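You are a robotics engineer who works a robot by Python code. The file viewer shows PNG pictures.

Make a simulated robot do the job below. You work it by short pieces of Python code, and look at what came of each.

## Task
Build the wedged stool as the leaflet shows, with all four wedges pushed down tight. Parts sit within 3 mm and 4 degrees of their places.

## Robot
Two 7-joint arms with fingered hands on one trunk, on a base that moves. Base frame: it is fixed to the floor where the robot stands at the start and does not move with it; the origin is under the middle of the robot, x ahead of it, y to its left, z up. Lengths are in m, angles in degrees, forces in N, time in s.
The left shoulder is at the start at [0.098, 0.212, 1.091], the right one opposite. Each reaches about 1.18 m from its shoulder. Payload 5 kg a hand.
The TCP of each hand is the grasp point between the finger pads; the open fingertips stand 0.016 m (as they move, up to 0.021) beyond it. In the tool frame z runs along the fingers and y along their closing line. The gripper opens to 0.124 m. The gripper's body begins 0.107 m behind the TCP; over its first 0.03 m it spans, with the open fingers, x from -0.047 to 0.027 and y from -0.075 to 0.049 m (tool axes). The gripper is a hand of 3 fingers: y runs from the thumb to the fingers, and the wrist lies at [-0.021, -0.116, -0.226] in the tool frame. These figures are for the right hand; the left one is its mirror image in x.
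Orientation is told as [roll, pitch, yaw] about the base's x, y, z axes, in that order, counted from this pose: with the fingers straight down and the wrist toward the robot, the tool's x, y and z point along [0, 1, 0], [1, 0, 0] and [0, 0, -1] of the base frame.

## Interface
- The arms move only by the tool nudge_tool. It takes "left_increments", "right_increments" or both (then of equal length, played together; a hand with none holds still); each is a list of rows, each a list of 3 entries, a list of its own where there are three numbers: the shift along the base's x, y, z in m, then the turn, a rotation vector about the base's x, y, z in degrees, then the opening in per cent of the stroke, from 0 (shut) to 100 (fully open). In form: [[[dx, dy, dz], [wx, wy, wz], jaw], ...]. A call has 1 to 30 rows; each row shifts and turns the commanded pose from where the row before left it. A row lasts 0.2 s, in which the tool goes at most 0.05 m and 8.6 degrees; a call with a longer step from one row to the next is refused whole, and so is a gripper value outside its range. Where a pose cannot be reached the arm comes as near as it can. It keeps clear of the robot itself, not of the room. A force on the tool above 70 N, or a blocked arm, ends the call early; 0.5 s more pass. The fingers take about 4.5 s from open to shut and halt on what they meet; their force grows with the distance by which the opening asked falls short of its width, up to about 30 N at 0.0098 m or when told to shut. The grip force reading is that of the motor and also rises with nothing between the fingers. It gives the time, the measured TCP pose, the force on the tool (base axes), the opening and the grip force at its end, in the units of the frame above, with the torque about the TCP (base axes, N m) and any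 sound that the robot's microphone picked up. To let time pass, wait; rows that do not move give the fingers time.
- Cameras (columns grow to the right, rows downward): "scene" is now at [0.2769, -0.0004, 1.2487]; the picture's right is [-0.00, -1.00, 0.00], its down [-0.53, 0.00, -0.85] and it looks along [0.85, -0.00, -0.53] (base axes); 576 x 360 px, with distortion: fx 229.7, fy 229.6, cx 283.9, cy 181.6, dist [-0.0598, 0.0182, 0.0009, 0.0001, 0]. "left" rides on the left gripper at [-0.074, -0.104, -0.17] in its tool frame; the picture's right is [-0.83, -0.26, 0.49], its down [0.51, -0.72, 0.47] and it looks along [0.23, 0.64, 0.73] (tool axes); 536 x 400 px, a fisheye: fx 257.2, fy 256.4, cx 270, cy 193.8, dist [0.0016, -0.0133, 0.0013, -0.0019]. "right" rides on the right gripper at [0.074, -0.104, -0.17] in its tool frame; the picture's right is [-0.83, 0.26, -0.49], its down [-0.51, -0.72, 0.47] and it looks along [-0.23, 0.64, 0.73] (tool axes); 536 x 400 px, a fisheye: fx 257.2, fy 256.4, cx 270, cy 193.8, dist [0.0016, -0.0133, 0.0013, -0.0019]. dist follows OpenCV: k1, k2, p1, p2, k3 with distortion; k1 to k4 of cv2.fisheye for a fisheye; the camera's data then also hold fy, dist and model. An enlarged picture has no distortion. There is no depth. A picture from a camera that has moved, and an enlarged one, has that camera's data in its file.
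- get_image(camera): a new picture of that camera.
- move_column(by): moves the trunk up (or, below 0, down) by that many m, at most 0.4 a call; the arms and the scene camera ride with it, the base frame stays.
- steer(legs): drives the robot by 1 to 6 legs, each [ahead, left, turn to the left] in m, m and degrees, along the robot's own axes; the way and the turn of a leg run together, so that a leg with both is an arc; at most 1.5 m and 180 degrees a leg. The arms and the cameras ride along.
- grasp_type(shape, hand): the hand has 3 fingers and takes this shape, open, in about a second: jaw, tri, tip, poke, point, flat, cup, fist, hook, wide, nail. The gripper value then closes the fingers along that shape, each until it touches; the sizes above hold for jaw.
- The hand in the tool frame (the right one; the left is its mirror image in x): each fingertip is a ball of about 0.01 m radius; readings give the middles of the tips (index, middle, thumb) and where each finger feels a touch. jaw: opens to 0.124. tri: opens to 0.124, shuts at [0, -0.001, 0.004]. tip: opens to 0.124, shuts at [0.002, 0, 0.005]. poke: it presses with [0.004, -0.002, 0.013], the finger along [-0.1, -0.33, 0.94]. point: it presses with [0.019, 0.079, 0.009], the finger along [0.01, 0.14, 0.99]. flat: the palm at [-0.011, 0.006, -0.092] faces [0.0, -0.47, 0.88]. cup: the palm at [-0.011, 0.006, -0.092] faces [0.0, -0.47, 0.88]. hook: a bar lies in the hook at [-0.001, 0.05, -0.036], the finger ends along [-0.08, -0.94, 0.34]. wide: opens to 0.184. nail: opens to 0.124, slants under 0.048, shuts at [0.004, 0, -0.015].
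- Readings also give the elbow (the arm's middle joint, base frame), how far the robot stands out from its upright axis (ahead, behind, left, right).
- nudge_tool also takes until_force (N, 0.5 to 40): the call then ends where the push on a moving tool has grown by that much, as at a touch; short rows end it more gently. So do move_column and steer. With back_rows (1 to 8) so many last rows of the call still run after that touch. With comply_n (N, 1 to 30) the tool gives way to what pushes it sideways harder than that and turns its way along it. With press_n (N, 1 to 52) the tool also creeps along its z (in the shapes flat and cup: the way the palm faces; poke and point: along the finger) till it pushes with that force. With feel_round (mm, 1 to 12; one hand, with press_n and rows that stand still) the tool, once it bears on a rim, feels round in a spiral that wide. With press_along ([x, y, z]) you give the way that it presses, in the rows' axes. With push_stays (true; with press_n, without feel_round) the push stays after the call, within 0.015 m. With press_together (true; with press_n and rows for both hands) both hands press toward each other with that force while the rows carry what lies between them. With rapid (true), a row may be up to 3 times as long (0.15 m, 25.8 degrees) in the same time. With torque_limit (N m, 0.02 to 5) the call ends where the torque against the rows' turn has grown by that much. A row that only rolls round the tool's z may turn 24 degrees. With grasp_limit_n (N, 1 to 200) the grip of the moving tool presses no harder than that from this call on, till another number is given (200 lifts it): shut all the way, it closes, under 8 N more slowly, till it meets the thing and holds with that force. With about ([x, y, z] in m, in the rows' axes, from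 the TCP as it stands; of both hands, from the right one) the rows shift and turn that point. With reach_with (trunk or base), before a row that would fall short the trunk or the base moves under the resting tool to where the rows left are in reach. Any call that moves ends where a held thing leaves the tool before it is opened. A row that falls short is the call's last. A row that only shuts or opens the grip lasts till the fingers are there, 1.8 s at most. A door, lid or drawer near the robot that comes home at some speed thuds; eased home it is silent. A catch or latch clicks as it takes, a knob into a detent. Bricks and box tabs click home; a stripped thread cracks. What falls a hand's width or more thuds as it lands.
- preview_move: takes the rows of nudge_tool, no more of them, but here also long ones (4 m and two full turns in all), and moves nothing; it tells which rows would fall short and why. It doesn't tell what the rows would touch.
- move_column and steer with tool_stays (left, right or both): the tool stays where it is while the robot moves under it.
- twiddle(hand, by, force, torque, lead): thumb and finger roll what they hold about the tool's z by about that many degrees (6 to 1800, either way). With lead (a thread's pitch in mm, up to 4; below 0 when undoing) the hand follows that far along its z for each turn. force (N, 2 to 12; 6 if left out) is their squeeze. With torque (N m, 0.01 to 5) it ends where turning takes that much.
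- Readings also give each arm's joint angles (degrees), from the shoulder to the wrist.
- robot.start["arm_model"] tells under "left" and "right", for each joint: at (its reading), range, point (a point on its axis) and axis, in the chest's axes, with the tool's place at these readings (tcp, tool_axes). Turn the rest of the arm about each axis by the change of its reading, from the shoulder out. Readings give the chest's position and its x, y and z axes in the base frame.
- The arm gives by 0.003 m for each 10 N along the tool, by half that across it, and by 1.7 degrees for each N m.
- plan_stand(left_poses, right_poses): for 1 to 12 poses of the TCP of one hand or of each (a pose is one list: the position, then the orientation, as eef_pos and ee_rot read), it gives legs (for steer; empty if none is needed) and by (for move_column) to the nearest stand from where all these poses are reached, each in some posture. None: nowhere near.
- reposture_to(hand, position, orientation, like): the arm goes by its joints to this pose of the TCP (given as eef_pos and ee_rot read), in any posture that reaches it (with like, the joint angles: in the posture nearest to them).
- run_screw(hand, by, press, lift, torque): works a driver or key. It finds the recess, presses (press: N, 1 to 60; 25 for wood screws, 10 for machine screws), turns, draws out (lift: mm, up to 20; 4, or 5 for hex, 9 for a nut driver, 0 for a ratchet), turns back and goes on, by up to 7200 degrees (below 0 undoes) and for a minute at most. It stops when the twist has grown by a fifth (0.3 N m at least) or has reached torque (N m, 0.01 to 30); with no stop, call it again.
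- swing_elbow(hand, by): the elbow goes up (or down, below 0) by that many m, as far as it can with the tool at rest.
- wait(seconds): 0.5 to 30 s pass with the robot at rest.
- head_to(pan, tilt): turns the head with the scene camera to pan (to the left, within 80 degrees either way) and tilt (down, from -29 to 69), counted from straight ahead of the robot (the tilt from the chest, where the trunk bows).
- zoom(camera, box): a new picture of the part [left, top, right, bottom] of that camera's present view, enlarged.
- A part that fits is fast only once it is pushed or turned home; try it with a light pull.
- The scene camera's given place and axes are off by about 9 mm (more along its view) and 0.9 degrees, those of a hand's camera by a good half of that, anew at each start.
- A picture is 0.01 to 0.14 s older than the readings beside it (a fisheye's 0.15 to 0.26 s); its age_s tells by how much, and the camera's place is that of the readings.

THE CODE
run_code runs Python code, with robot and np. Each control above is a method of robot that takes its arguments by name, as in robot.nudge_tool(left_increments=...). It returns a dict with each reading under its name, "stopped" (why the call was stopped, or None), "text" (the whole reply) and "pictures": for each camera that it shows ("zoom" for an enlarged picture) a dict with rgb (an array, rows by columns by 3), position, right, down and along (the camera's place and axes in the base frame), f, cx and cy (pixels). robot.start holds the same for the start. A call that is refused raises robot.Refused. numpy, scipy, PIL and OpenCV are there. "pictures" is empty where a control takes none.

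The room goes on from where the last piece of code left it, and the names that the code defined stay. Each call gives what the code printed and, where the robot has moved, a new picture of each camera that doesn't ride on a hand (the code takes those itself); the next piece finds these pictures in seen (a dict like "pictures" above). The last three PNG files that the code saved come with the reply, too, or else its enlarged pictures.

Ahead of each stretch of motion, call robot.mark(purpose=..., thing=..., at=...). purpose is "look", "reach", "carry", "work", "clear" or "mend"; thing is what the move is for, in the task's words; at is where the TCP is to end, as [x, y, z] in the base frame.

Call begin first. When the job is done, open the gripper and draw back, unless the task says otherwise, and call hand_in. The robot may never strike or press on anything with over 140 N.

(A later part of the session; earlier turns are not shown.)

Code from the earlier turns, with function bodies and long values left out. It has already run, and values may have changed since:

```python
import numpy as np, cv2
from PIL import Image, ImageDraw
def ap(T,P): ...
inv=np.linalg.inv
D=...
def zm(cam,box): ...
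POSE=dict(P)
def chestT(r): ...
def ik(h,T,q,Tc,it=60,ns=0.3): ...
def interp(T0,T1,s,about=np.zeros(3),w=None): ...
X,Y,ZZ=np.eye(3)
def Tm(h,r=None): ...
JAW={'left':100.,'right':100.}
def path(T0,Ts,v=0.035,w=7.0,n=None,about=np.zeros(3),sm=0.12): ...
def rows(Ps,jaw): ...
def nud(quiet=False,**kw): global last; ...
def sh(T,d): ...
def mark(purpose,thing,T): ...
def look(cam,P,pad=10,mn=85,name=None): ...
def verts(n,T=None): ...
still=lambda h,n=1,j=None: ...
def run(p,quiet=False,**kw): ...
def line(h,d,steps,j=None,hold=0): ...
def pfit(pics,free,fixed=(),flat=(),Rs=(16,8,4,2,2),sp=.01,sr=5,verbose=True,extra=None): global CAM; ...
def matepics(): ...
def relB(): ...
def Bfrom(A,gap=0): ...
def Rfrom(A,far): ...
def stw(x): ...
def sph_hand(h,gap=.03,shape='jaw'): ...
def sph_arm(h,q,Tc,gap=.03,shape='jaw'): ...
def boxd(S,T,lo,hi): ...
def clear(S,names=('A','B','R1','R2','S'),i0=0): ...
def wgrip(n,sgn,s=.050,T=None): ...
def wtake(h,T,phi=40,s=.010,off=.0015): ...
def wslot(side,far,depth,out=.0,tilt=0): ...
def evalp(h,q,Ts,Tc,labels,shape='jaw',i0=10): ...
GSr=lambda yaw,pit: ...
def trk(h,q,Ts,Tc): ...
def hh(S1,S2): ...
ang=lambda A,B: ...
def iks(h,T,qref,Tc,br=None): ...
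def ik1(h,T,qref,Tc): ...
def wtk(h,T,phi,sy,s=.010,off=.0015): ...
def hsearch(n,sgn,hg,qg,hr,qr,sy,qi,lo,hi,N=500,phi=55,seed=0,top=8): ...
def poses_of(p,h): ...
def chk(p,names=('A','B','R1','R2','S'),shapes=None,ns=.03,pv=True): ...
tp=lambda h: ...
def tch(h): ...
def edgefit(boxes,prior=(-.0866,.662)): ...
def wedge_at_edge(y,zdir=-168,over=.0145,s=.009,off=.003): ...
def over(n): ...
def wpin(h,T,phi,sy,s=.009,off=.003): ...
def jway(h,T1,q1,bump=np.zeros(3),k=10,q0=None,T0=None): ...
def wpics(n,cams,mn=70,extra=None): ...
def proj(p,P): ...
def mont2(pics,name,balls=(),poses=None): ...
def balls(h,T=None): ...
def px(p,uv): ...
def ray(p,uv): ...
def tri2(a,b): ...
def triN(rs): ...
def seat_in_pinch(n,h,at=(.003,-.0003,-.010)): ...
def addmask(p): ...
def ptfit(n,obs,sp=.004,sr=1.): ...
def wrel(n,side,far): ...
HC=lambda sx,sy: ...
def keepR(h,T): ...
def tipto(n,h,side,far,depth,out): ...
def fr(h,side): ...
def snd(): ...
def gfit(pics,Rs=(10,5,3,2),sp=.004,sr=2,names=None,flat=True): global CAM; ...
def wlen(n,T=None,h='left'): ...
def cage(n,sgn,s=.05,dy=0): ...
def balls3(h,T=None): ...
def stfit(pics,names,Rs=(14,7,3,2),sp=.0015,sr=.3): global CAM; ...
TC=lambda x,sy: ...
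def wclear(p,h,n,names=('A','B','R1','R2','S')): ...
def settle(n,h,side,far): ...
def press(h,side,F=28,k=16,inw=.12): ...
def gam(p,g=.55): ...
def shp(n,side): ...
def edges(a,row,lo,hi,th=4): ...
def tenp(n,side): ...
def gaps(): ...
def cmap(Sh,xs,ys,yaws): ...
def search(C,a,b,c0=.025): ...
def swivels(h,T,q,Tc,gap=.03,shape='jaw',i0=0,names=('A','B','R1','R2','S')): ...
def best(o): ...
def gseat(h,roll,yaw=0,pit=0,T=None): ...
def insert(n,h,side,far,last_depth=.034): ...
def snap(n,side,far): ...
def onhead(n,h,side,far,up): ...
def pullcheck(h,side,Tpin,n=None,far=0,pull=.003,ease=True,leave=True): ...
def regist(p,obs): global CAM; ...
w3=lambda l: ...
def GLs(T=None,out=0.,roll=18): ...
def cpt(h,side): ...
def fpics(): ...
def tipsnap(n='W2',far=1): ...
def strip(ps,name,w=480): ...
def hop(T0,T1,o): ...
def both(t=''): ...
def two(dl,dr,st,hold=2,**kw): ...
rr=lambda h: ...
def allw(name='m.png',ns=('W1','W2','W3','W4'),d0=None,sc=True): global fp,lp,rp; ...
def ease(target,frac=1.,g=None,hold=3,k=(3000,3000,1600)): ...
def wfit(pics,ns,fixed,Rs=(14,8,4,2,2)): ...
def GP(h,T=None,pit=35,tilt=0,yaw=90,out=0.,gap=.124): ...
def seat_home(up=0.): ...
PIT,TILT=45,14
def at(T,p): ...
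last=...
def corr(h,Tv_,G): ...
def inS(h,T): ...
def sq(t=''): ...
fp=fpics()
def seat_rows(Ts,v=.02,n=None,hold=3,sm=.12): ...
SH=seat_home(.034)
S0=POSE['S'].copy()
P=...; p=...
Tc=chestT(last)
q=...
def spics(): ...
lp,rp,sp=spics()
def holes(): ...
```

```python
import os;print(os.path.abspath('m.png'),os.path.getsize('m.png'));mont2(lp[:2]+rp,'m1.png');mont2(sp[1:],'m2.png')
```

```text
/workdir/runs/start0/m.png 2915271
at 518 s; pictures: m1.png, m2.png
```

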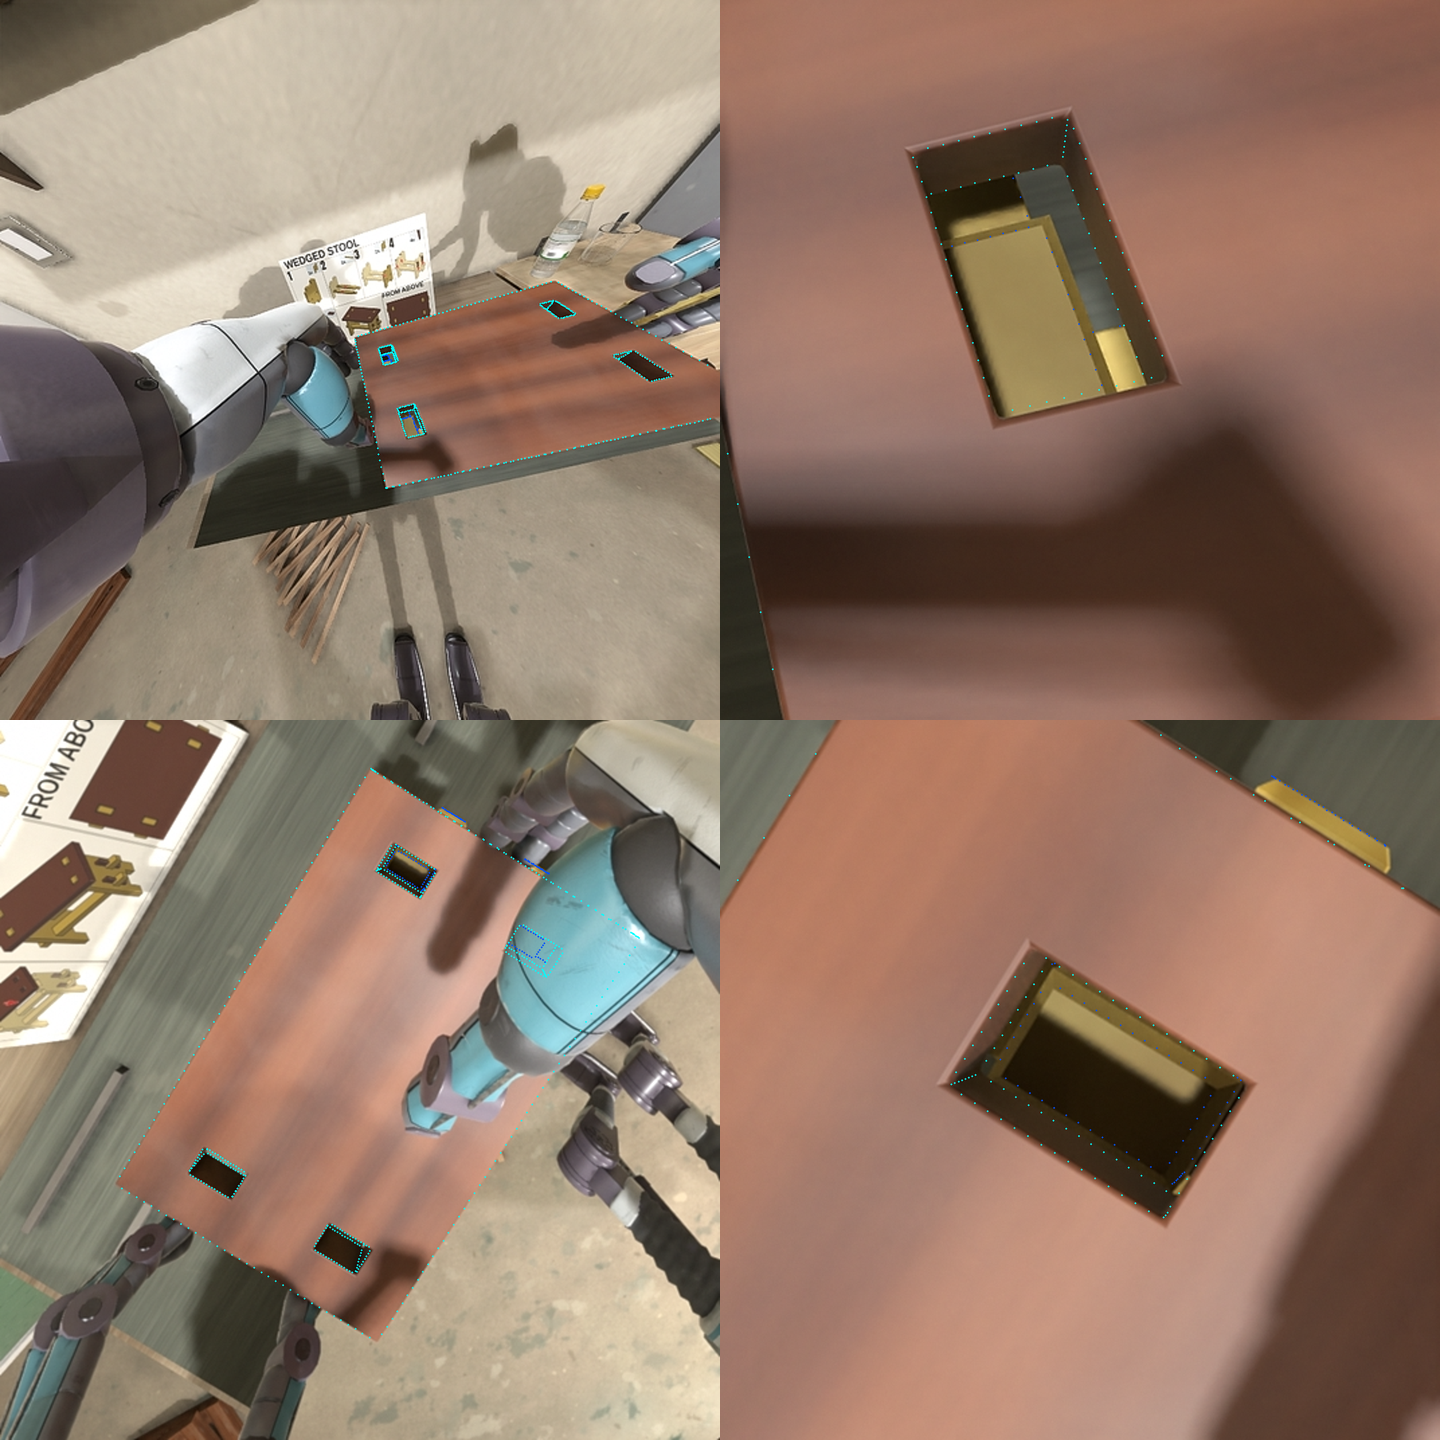

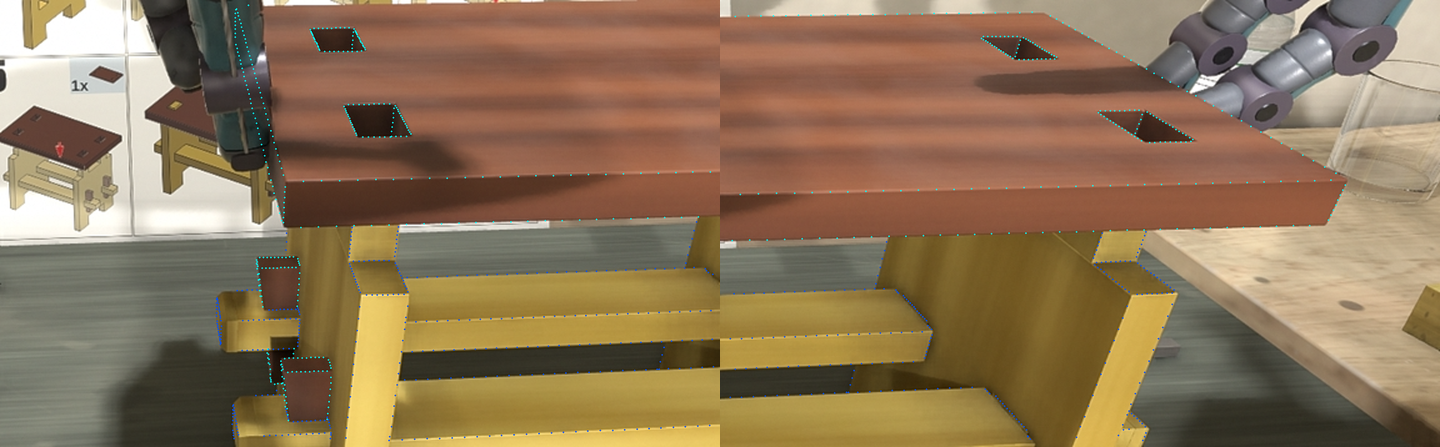

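```python
SH=seat_home(.0235);p,P=seat_rows([SH],n=3,hold=3);run(p,quiet=True);POSE['S']=SH.copy();sq()
def spics():
    V=np.r_[verts('S',POSE['S'])];hl=lambda sx,sy:ap(POSE['S'],[[sx*D['sx']+a,sy*D['sy']+b,0] for a in(-.02,.02) for b in(-.025,.025)])
    L=[look('left',np.r_[hl(1,1),hl(1,-1),ap(POSE['S'],[[.15,.095,0],[.15,-.095,0],[0,.095,0]])],pad=8),look('left',hl(1,1),pad=10)];R=[look('right',V,pad=10),look('right',hl(-1,-1),pad=10)]
    S=[look('scene',np.r_[hl(1,1),hl(1,-1),ap(POSE['A'],[[0,.085,.07]])],pad=8,mn=70),look('scene',np.r_[hl(-1,1),hl(-1,-1),ap(POSE['B'],[[0,-.085,.07]])],pad=8,mn=70)]
    return L,R,S
lp,rp,sp=spics();pfit(lp+rp+sp,['S'],['A','B','R1','R2'],Rs=(10,5,3,2,2),sp=.003,sr=2,verbose=False);holes();mont2([lp[1],rp[1]]+sp,'m1.png')
```

```text
left F(seat) [23.9 -1.1 -3.2] M [0.2, 0.06, 0.38] tips [[-4.4, 48.3, 3.8], [15.6, 46.1, 5.5], [7.6, -44.3, 3.0]] touch [array([151.8, -49.5,   0.9]), None, array([150.3,  41.8,   4. ])] [0.778, 0.0459, 1.0806, -17.0, 0.9, 12.1]
 right F(seat) [-23.7   0.5  -2.8] M [-1.1, -0.06, -0.28] tips [[8.9, 70.4, 4.1], [-15.4, 71.6, 5.0], [0.0, -72.1, 2.0]] touch [array([-147.6,  -11.8,    4.6]), array([-148. ,   10.8,   -3.3]), None] [0.795, -0.217, 1.1247, 16.7, 42.6, -72.8]
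S moved mm [-1.3  0.2 -0.1] deg [ 0.09 -0.06  0.24] sd [0.1 0.  0.1] [0.02 0.03 0.02]
A near tenon top - hole bottom (along, across, up) mm [-0.85 -1.62 -3.06]
A far tenon top - hole bottom (along, across, up) mm [-1.78 -1.78 -2.87]
B near tenon top - hole bottom (along, across, up) mm [ 0.93 -0.75 -3.54]
B far tenon top - hole bottom (along, across, up) mm [ 0.13 -0.91 -3.97]
at 525 s; pictures: scene, m1.png
```

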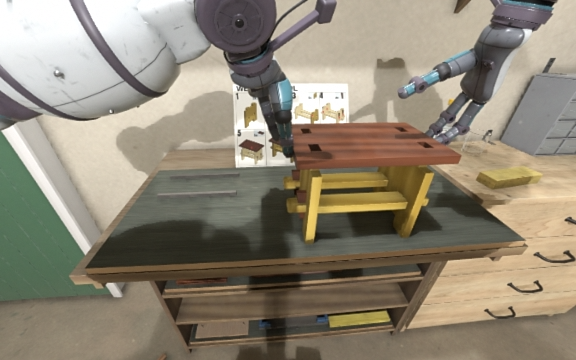

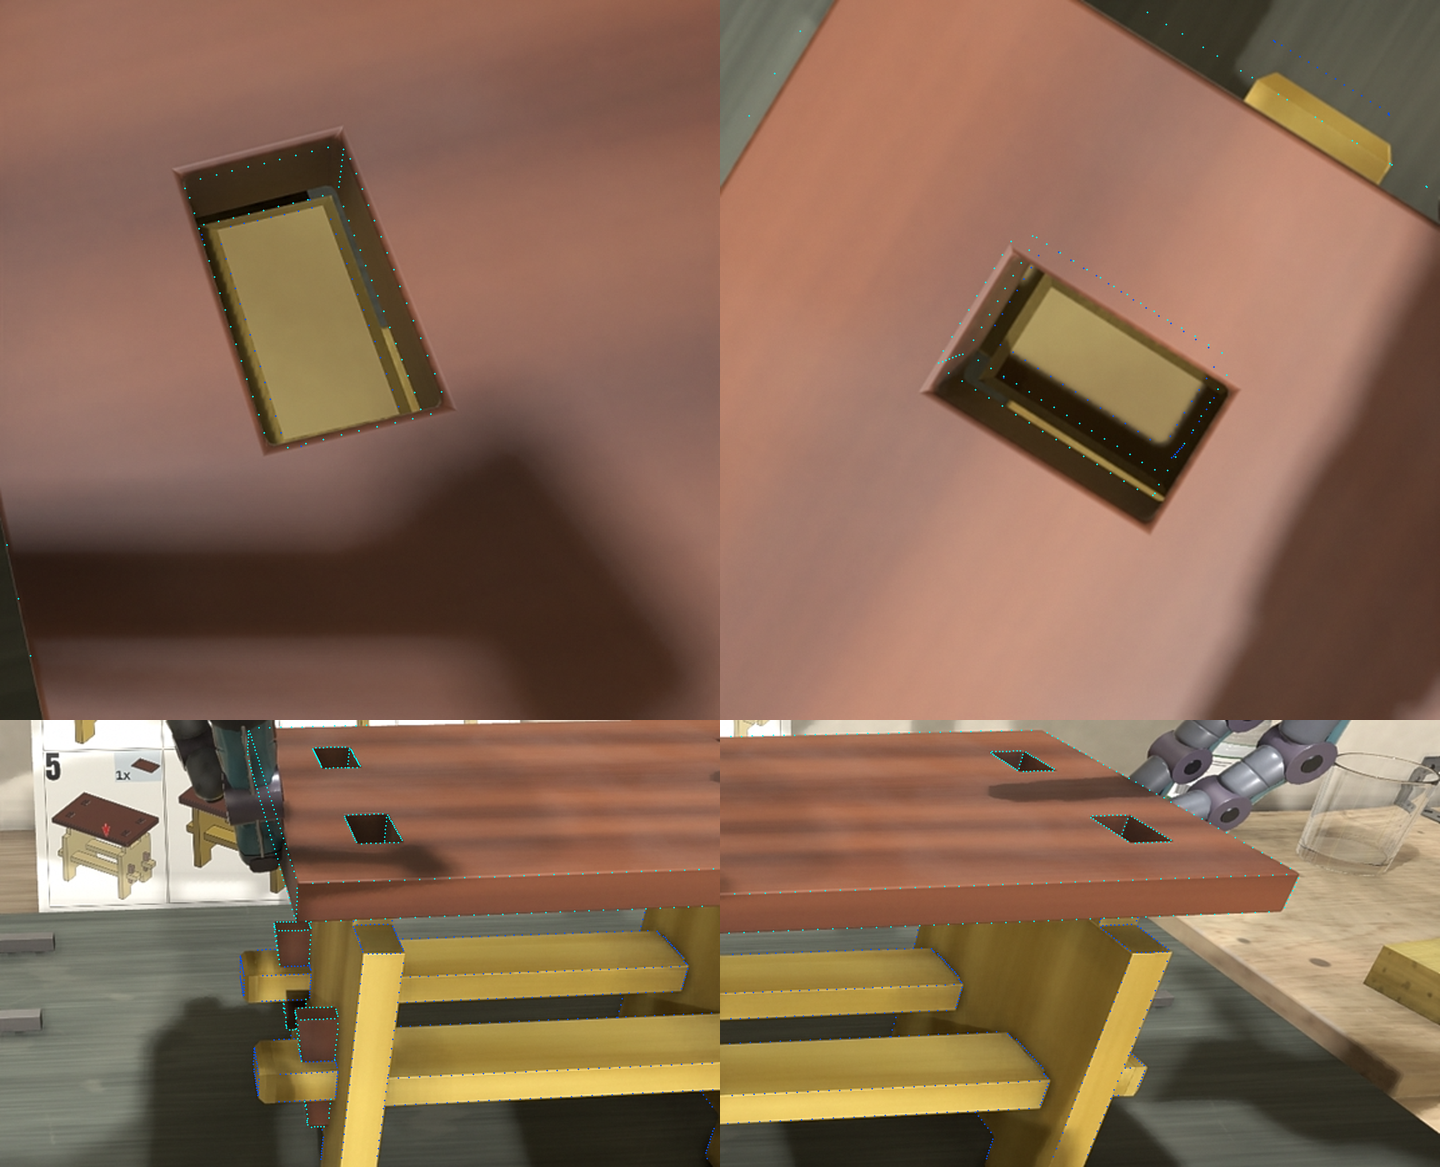

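```python
def sfit(L,R,S):
    import io,contextlib
    with contextlib.redirect_stdout(io.StringIO()):
        for q in L+R: stfit([q],['S'],Rs=(40,20,10,4,2),sp=.003,sr=.5)
    pfit(L+R+S,['S'],['A','B','R1','R2'],Rs=(8,4,2,2),sp=.003,sr=2,verbose=False);return holes()
H_=sfit(lp,rp,sp);mont2([lp[1],rp[1]],'m1.png')
```

```text
S moved mm [-0.1  0.   0. ] deg [-0.    0.   -0.01] sd [0.1 0.  0.1] [0.02 0.03 0.02]
A near tenon top - hole bottom (along, across, up) mm [-0.89 -1.64 -3.08]
A far tenon top - hole bottom (along, across, up) mm [-1.79 -1.8  -2.89]
B near tenon top - hole bottom (along, across, up) mm [ 0.89 -0.83 -3.56]
B far tenon top - hole bottom (along, across, up) mm [ 0.11 -0.99 -3.99]
at 525 s; pictures: m1.png
```

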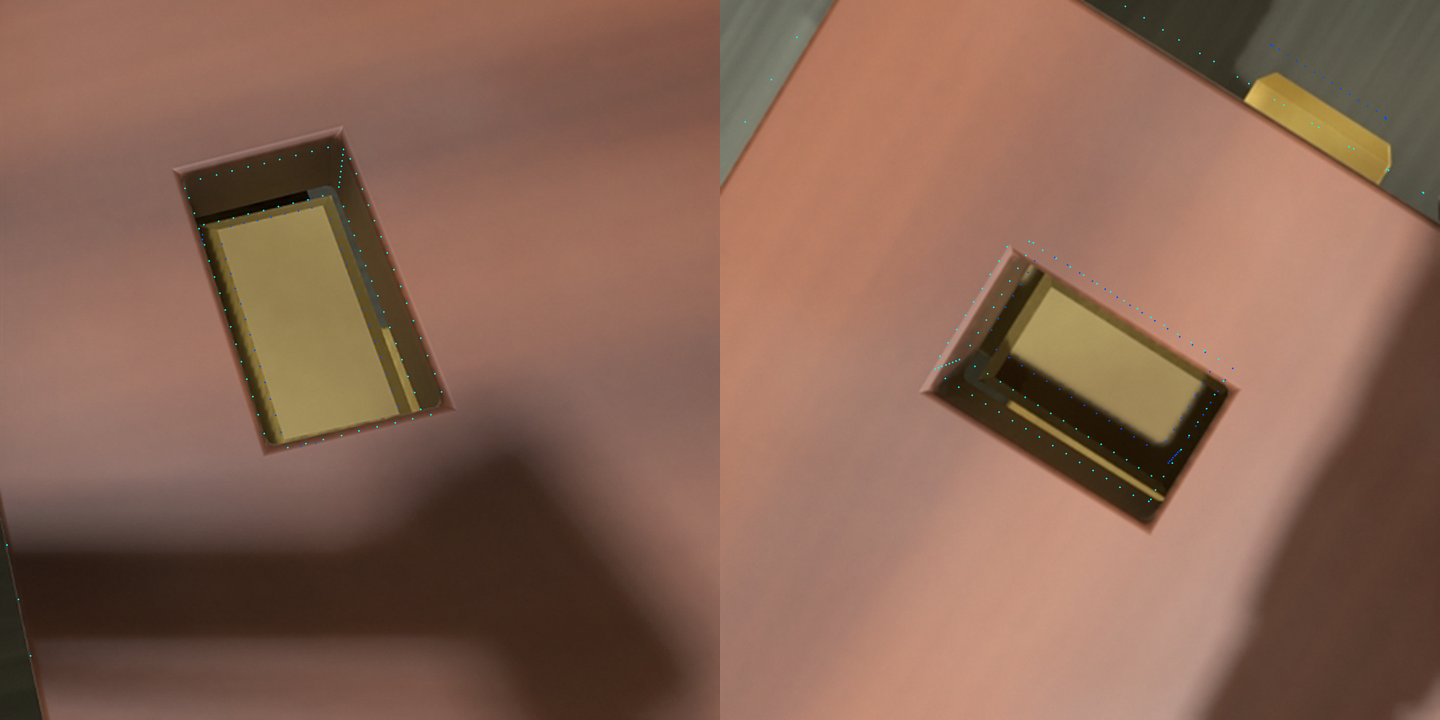

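```python
S0=POSE['S'].copy();Tg=interp(S0,seat_home(.0235),.8)
p,P=seat_rows([sh(Tg,[0,0,-.001]),sh(Tg,[0,0,-.009])],n=5,hold=3);run(p,quiet=True);POSE['S']=sh(Tg,[0,0,-.009]);sq()
lp,rp,sp=spics();H_=sfit(lp,rp,sp);mont2([lp[1],rp[1]]+sp,'m1.png')
```

```text
left F(seat) [22.9 -1.7 -1.1] M [0.14, 0.04, 0.29] tips [[-4.4, 48.3, 3.8], [15.6, 46.1, 5.5], [7.7, -42.4, 2.8]] touch [array([152.1, -51.4,   3.4]), None, array([151.8,  41.4,   4. ])] [0.7784, 0.0471, 1.072, -17.1, 1.0, 12.0]
 right F(seat) [-23.8   1.6   2.2] M [-1.25, -0.13, -0.31] tips [[8.7, 69.1, 4.1], [-14.9, 71.6, 4.1], [0.0, -72.1, 2.0]] touch [array([-148.5,  -13.3,    8. ]), array([-147.7,    9.4,    2.2]), None] [0.7959, -0.2178, 1.1199, 16.9, 42.2, -72.8]
S moved mm [0.4 0.8 2.7] deg [-0.55  0.01 -0.05] sd [0.1 0.1 0.1] [0.02 0.03 0.03]
A near tenon top - hole bottom (along, across, up) mm [-1.47  0.37  4.26]
A far tenon top - hole bottom (along, across, up) mm [-2.01  0.21  4.64]
B near tenon top - hole bottom (along, across, up) mm [0.32 0.28 1.42]
B far tenon top - hole bottom (along, across, up) mm [-0.08  0.12  1.18]
at 532 s; pictures: scene, m1.png
```

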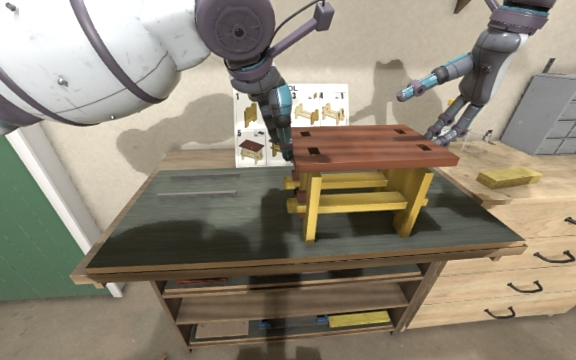

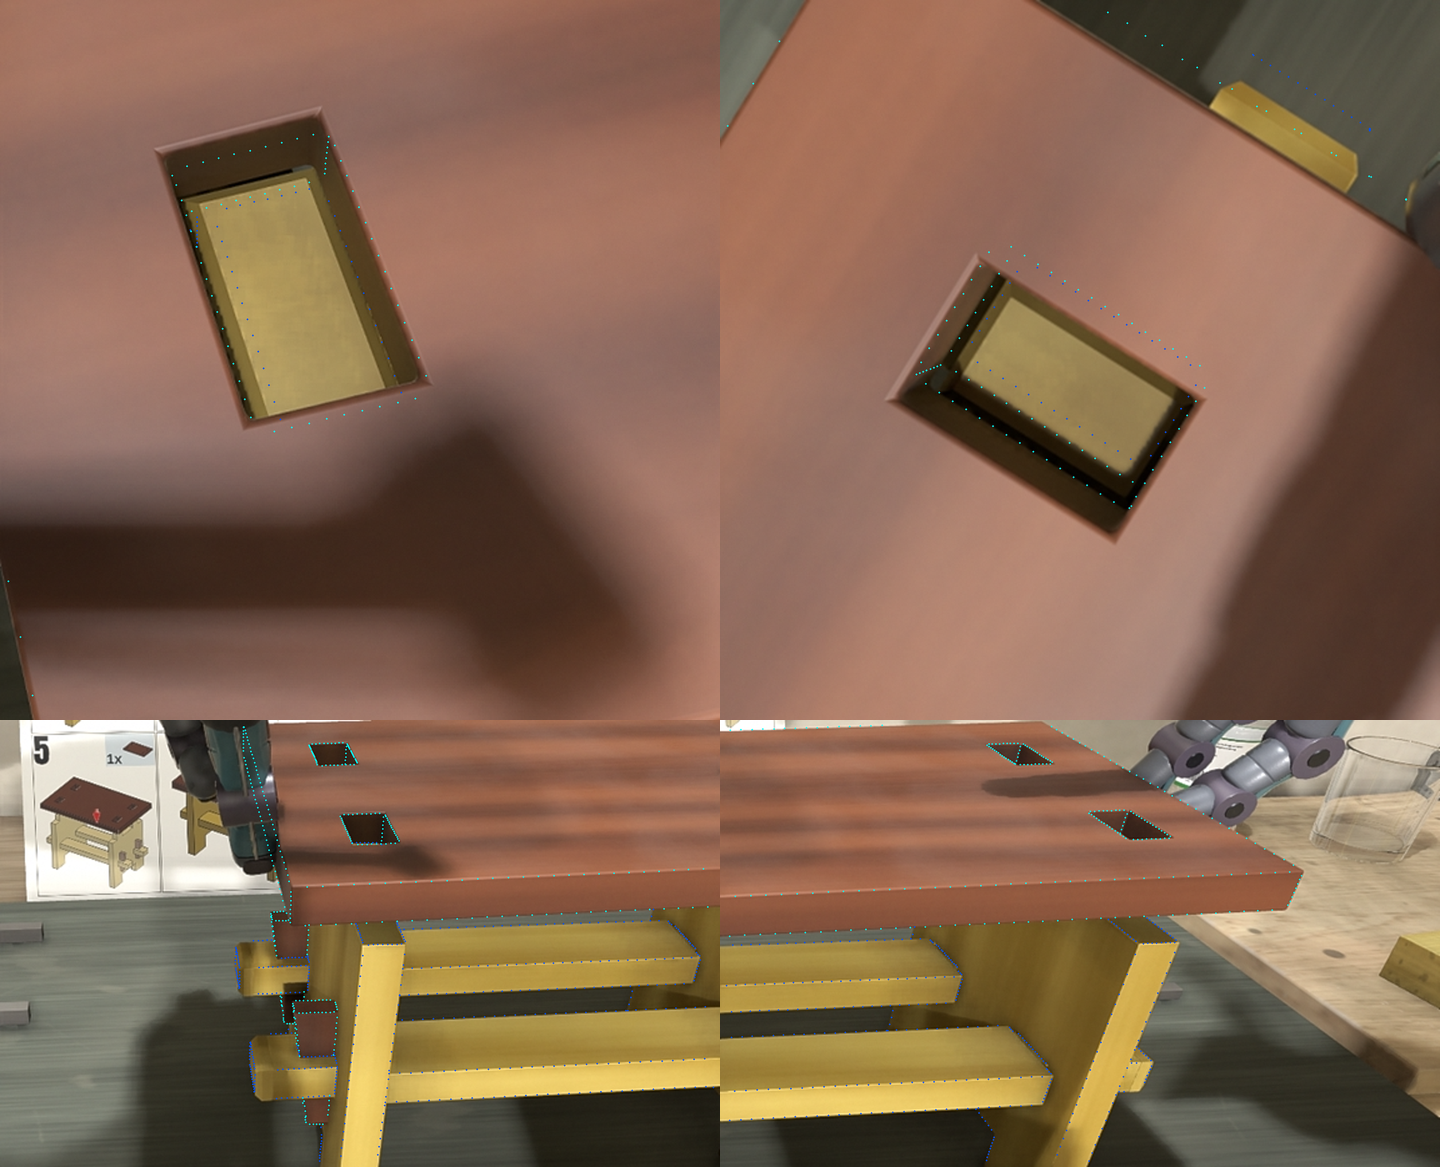

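```python
mark('work','seat',GP('right',seat_home(),PIT,TILT))
nud(quiet=True,left_increments=line('left',-ZZ,[.001,.001,.001],hold=3),right_increments=line('right',-ZZ,[.0015,.002,.0015],hold=3));POSE['S']=sh(POSE['S'],[0,0,-.002])
lp,rp,sp=spics();H_=sfit(lp[:1],rp[:1],sp);sq()
hl=lambda sx,sy:ap(POSE['S'],[[sx*D['sx']+a,sy*D['sy']+b,0] for a in(-.02,.02) for b in(-.025,.025)])
strip([lp[1],look('left',hl(1,-1),pad=10),rp[1],look('right',hl(-1,1),pad=10)],'m1.png')
```

```text
S moved mm [ 0.1 -0.1 -4.9] deg [ 0.7  -0.03 -0.03] sd [0.1 0.1 0.1] [0.02 0.03 0.03]
A near tenon top - hole bottom (along, across, up) mm [-1.39  0.55  9.94]
A far tenon top - hole bottom (along, across, up) mm [-1.88  0.39 10.17]
B near tenon top - hole bottom (along, across, up) mm [0.39 0.36 9.73]
B far tenon top - hole bottom (along, across, up) mm [0.03 0.19 9.34]
 left F(seat) [22.5 -0.1 -2.4] M [0.15, 0.03, 0.33] tips [[-4.4, 48.3, 3.8], [15.6, 46.1, 5.5], [7.7, -44.3, 2.8]] touch [array([151.5, -51.6,   0.4]), None, array([151.5,  42.2,   3.1])] [0.7788, 0.0477, 1.0669, -17.1, 1.1, 12.0]
 right F(seat) [-21.1   2.   -1.9] M [-1.01, 0.02, -0.3] tips [[8.7, 70.8, 4.1], [-15.7, 72.8, 3.2], [0.0, -72.1, 2.0]] touch [array([-150.5,  -13.3,    5.5]), array([-148.2,   11. ,   -1.4]), None] [0.795, -0.2173, 1.1127, 16.9, 42.5, -72.9]
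at 539 s; pictures: scene, m1.png
```

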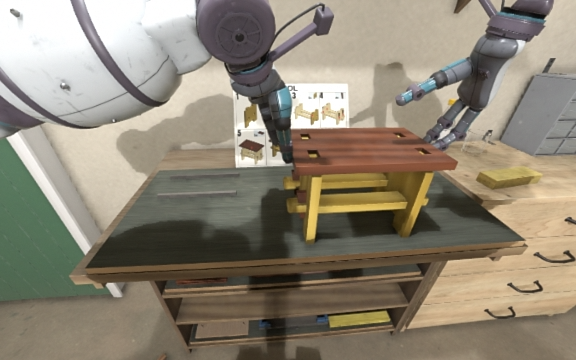

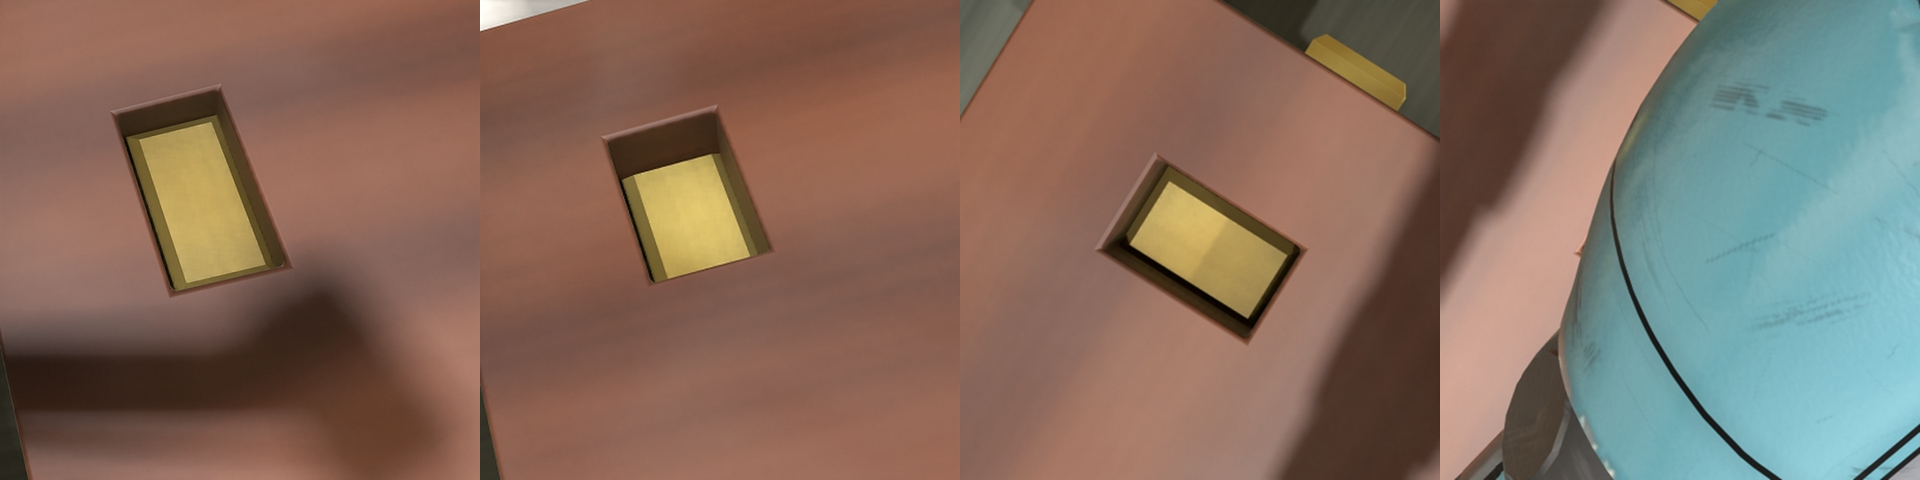

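```python
two(-ZZ,-ZZ,[.002,.004,.004,.003,.002],hold=3);POSE['S']=sh(POSE['S'],[0,0,-.010])
lp,rp,sp=spics();H_=sfit(lp[:1],rp[:1],sp);sq();mont2([lp[1],rp[1]]+sp,'m1.png')
```

```text
S moved mm [ 0.1 -0.1 -0.1] deg [-0.13  0.01  0.12] sd [0.1 0.1 0.1] [0.03 0.03 0.03]
A near tenon top - hole bottom (along, across, up) mm [-1.21  0.39 20.28]
A far tenon top - hole bottom (along, across, up) mm [-1.89  0.23 20.55]
B near tenon top - hole bottom (along, across, up) mm [ 0.57  0.66 19.59]
B far tenon top - hole bottom (along, across, up) mm [ 0.02  0.5  19.24]
 left F(seat) [21.9 -1.3  4.2] M [0.1, -0.02, 0.31] tips [[-4.4, 48.3, 3.8], [15.6, 46.1, 5.5], [7.9, -43.2, 2.7]] touch [array([152.4, -51.7,   0.4]), None, array([151.9,  41.7,   2.2])] [0.7785, 0.0477, 1.0561, -17.3, 0.9, 12.0]
 right F(seat) [-22.5   1.5   5. ] M [-1.32, -0.14, -0.32] tips [[9.0, 69.1, 4.8], [-15.6, 70.0, 4.6], [0.0, -72.1, 2.0]] touch [array([-149.5,  -15. ,    3.1]), array([-148.3,   10.3,   -3.3]), None] [0.7973, -0.2179, 1.0995, 17.2, 41.9, -72.6]
at 546 s; pictures: scene, m1.png
```

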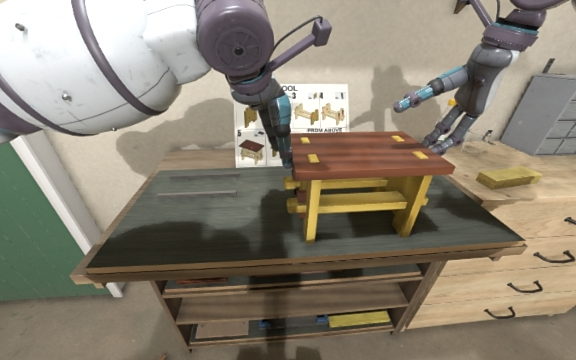

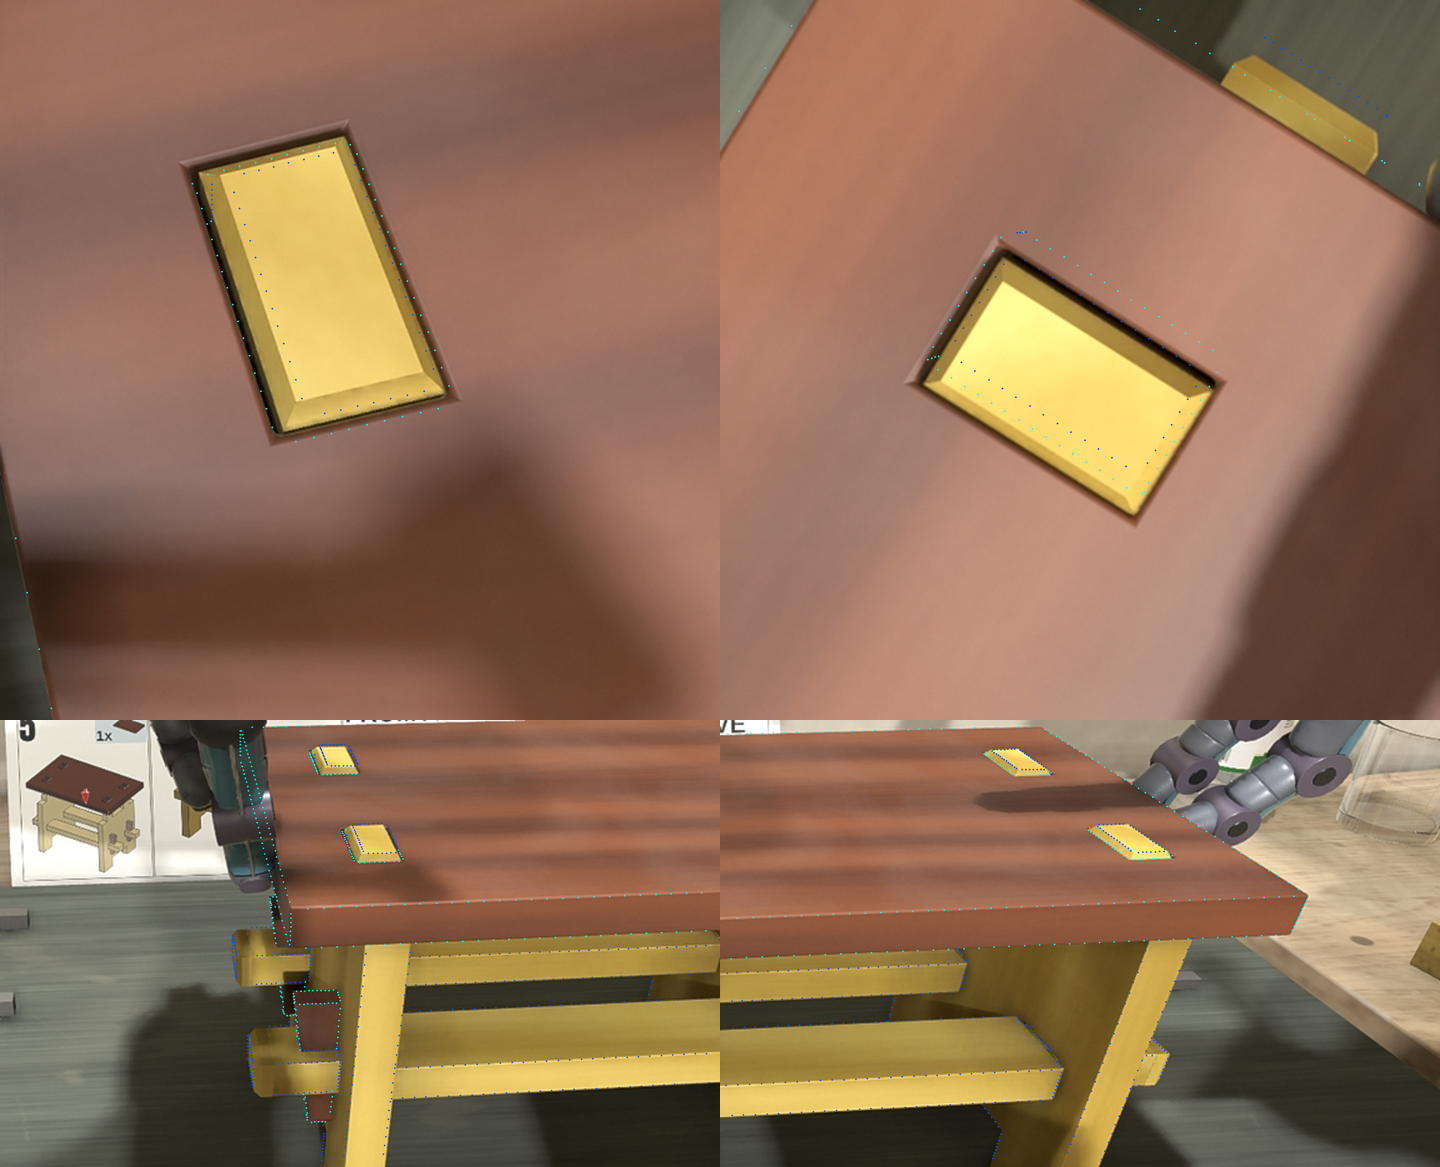

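```python
two(-ZZ,-ZZ,[.0015,.0015],hold=2);sq()
z1=zm('scene',[234,130,294,168]);Image.fromarray(z1['rgb']).resize((1440,int(z1['rgb'].shape[0]*2.5)),Image.BICUBIC).save('m1.png')
lp,rp,sp=spics();H_=sfit(lp[:1],rp[:1],sp)
import glob;print(sorted(glob.glob('*.png'))[-60:])
```

```text
left F(seat) [21.8 -0.5  6.7] M [0.11, -0.16, 0.31] tips [[-4.4, 48.3, 3.8], [15.6, 46.1, 5.5], [7.9, -43.8, 2.6]] touch [array([151.4, -52.4,   0.3]), None, array([152.4,  41.9,   1.5])] [0.7789, 0.048, 1.0557, -17.4, 0.7, 11.8]
 right F(seat) [-21.1   0.3   6.6] M [-1.29, -0.27, -0.31] tips [[8.6, 69.4, 4.5], [-16.0, 71.2, 6.4], [0.0, -72.1, 2.0]] touch [array([-147.6,  -12.8,    1.6]), array([-148.6,   12. ,   -5.7]), None] [0.7949, -0.2174, 1.0984, 17.4, 42.0, -72.4]
S moved mm [-0.1  0.2 -0. ] deg [-0.01 -0.01 -0.06] sd [0.1 0.1 0.1] [0.03 0.03 0.03]
A near tenon top - hole bottom (along, across, up) mm [-1.47  0.43 20.33]
A far tenon top - hole bottom (along, across, up) mm [-2.05  0.27 20.58]
B near tenon top - hole bottom (along, across, up) mm [ 0.31  0.47 19.58]
B far tenon top - hole bottom (along, across, up) mm [-0.15  0.3  19.22]
['L0.png', 'R0.png', 'S0.png', 'a.png', 'b.png', 'c.png', 'gl.png', 'gr.png', 'l1.png', 'l2.png', 'l3.png', 'l4.png', 'l5.png', 'l6.png', 'l7.png', 'leaf.png', 'm.png', 'm0.png', 'm1.png', 'm2.png', 's0.png', 's2.png', 's4.png', 'top.png', 'z.png', 'zl.png']
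at 552 s; pictures: scene, m1.png
```

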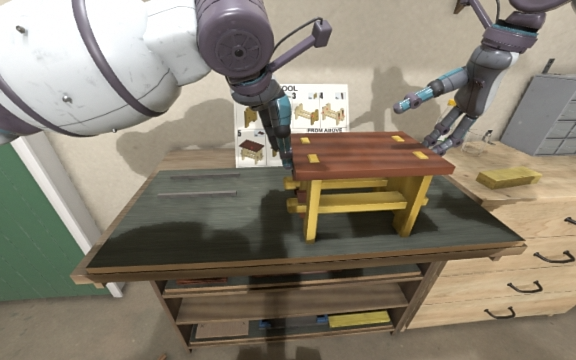

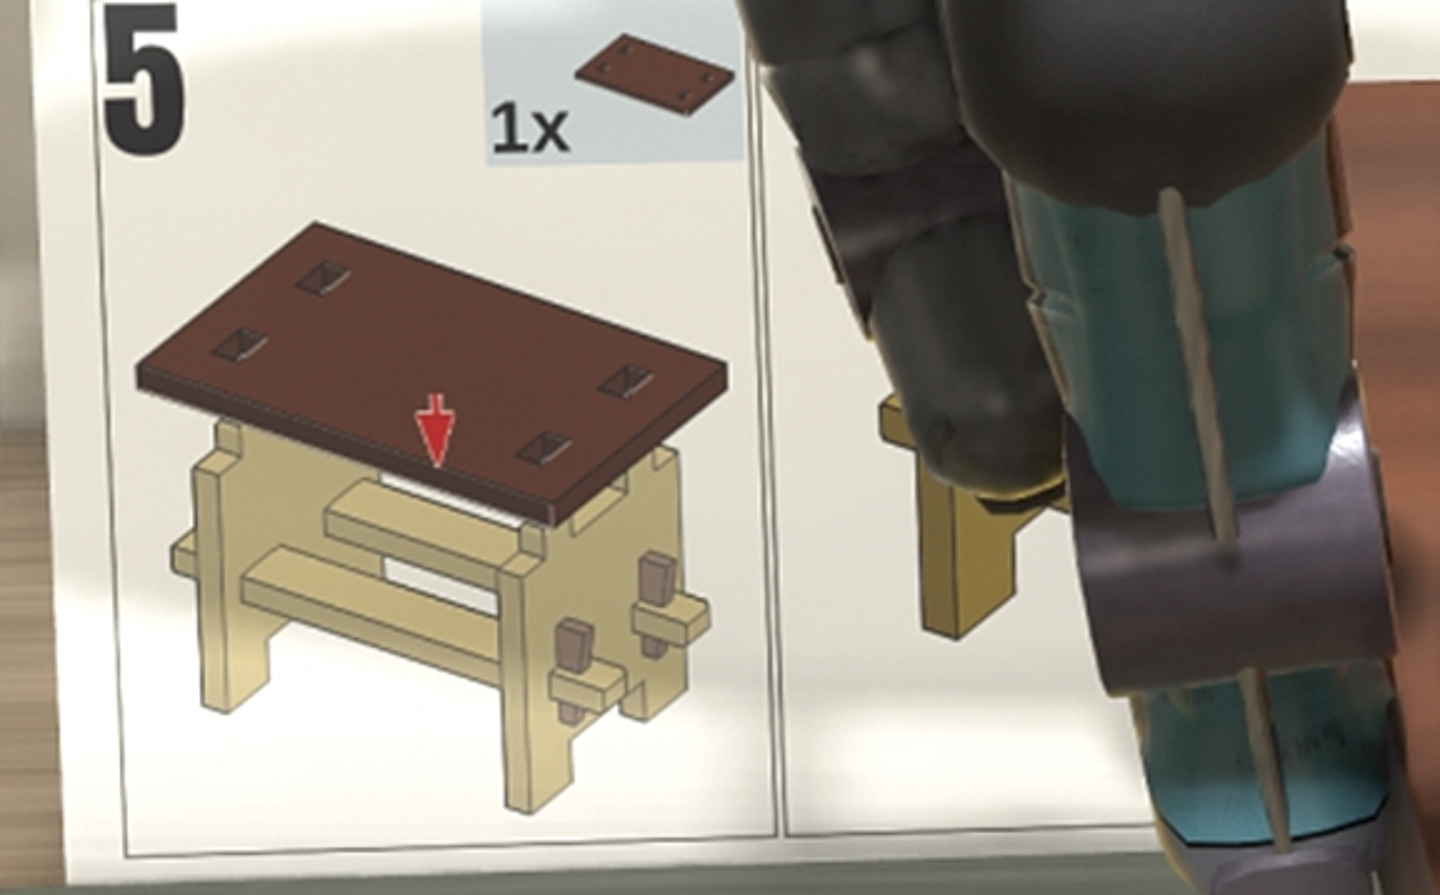

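```python
u=POSE['S'][:3,0].copy();u[2]=0
L0_,R0_=Tm('left'),Tm('right')
Lend=at(L0_,L0_[:3,3]+u*.13+[0,0,.0]);Rend=at(R0_,R0_[:3,3]-u*.19+[0,0,.0])
mark('clear','seat',Rend)
pre=lambda h,s:line(h,ZZ+s*u*.5,[.002,.0027])+line(h,s*u,[.004,.006,.009,.014])
pl_=pre('left',1)+line('left',u,[.02,.024,.024,.018,.009],hold=3);pr_=pre('right',-1)+line('right',-u,[.028,.04,.04,.032,.015],hold=3)
p={'left_increments':pl_,'right_increments':pr_};chk(p,('A','B','R1','R2'))
run(p,quiet=True);tch('left');tch('right');snd()
fp=[look('scene',np.r_[verts('A',POSE['A'])],pad=10,mn=70),look('scene',verts('B',POSE['B']),pad=10,mn=70),look('scene',np.r_[verts('S',POSE['S']),verts('A',POSE['A']),verts('B',POSE['B'])],pad=5)]
lp=[look('left',verts('A',POSE['A']),pad=20)]+wpics('W1',['left'])+wpics('W2',['left']);rp=[look('right',verts('B',POSE['B']),pad=20)]+wpics('W3',['right'])+wpics('W4',['right'])
strip(lp,'m1.png');strip(rp,'m2.png')
```

```text
left clear (0.024, 'A', 10, 0) err 0.000 margin 20 q [132.  55. -72. 124.  72. -86.  86.] gap 0.074
right clear (0.027, 'B', 5, 0) err 0.000 margin 16 q [144.  71. -84.  91.  99. -99. 106.] gap 0.124
hands (0.191, 17, 11, 0) rows 14
14 rows; preview: every row is in reach
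left fingertips at the last pose, as now bent (base frame): [[0.813, 0.173, 1.051], [0.808, 0.191, 1.044], [0.721, 0.167, 1.05]]
right fingertips at the last pose, as now bent (base frame): [[0.837, -0.442, 1.049], [0.815, -0.445, 1.042], [0.797, -0.348, 1.148]]
left p [0.775, 0.0894, 1.0557] e [-17.7, 0.9, 11.1] F [0.3, -0.6, -0.2] M [0.01, -0.01, 0.02] gap 0.0743 gf 0.0 q [131.0, 44.0, -72.0, 122.0, 68.0, -90.0, 92.0] elb [0.5417, 0.5647, 1.1373]
right p [0.8003, -0.265, 1.0984] e [17.7, 44.4, -71.2] F [0.0, 0.2, -0.4] M [0.02, -0.03, 0.01] gap 0.1169 gf 0.1 q [145.0, 66.0, -85.0, 102.0, 104.0, -95.0, 122.0] elb [0.3938, -0.5846, 1.1728]
t 554.6 stopped: stopped in row 7 (left hand): the held thing left the tool; the commanded pose is now the measured one | left joints allow a turn about the tool's z of: [240.0, -110.0] | right joints allow a turn about the tool's z of: [70.0, -270.0] | stopped in row 7 (left hand): the held thing left the tool; the commanded pose is now the measured one
 tips [[-0.0095, 0.0463, 0.0051], [0.0149, 0.0468, 0.0044], [-0.0002, -0.048, 0.0044]] touch None gap 0.0743 gf 0.0 F None [0.3, -0.6, -0.2] p [0.775, 0.0894, 1.0557] t 554.6
 tips [[0.0094, 0.0685, 0.0045], [-0.0159, 0.0712, 0.0053], [0.0, -0.0721, 0.002]] touch None gap 0.1169 gf 0.1 F None [0.0, 0.2, -0.4] p [0.8003, -0.265, 1.0984] t 554.6
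at 559 s; pictures: scene, m1.png, m2.png
```

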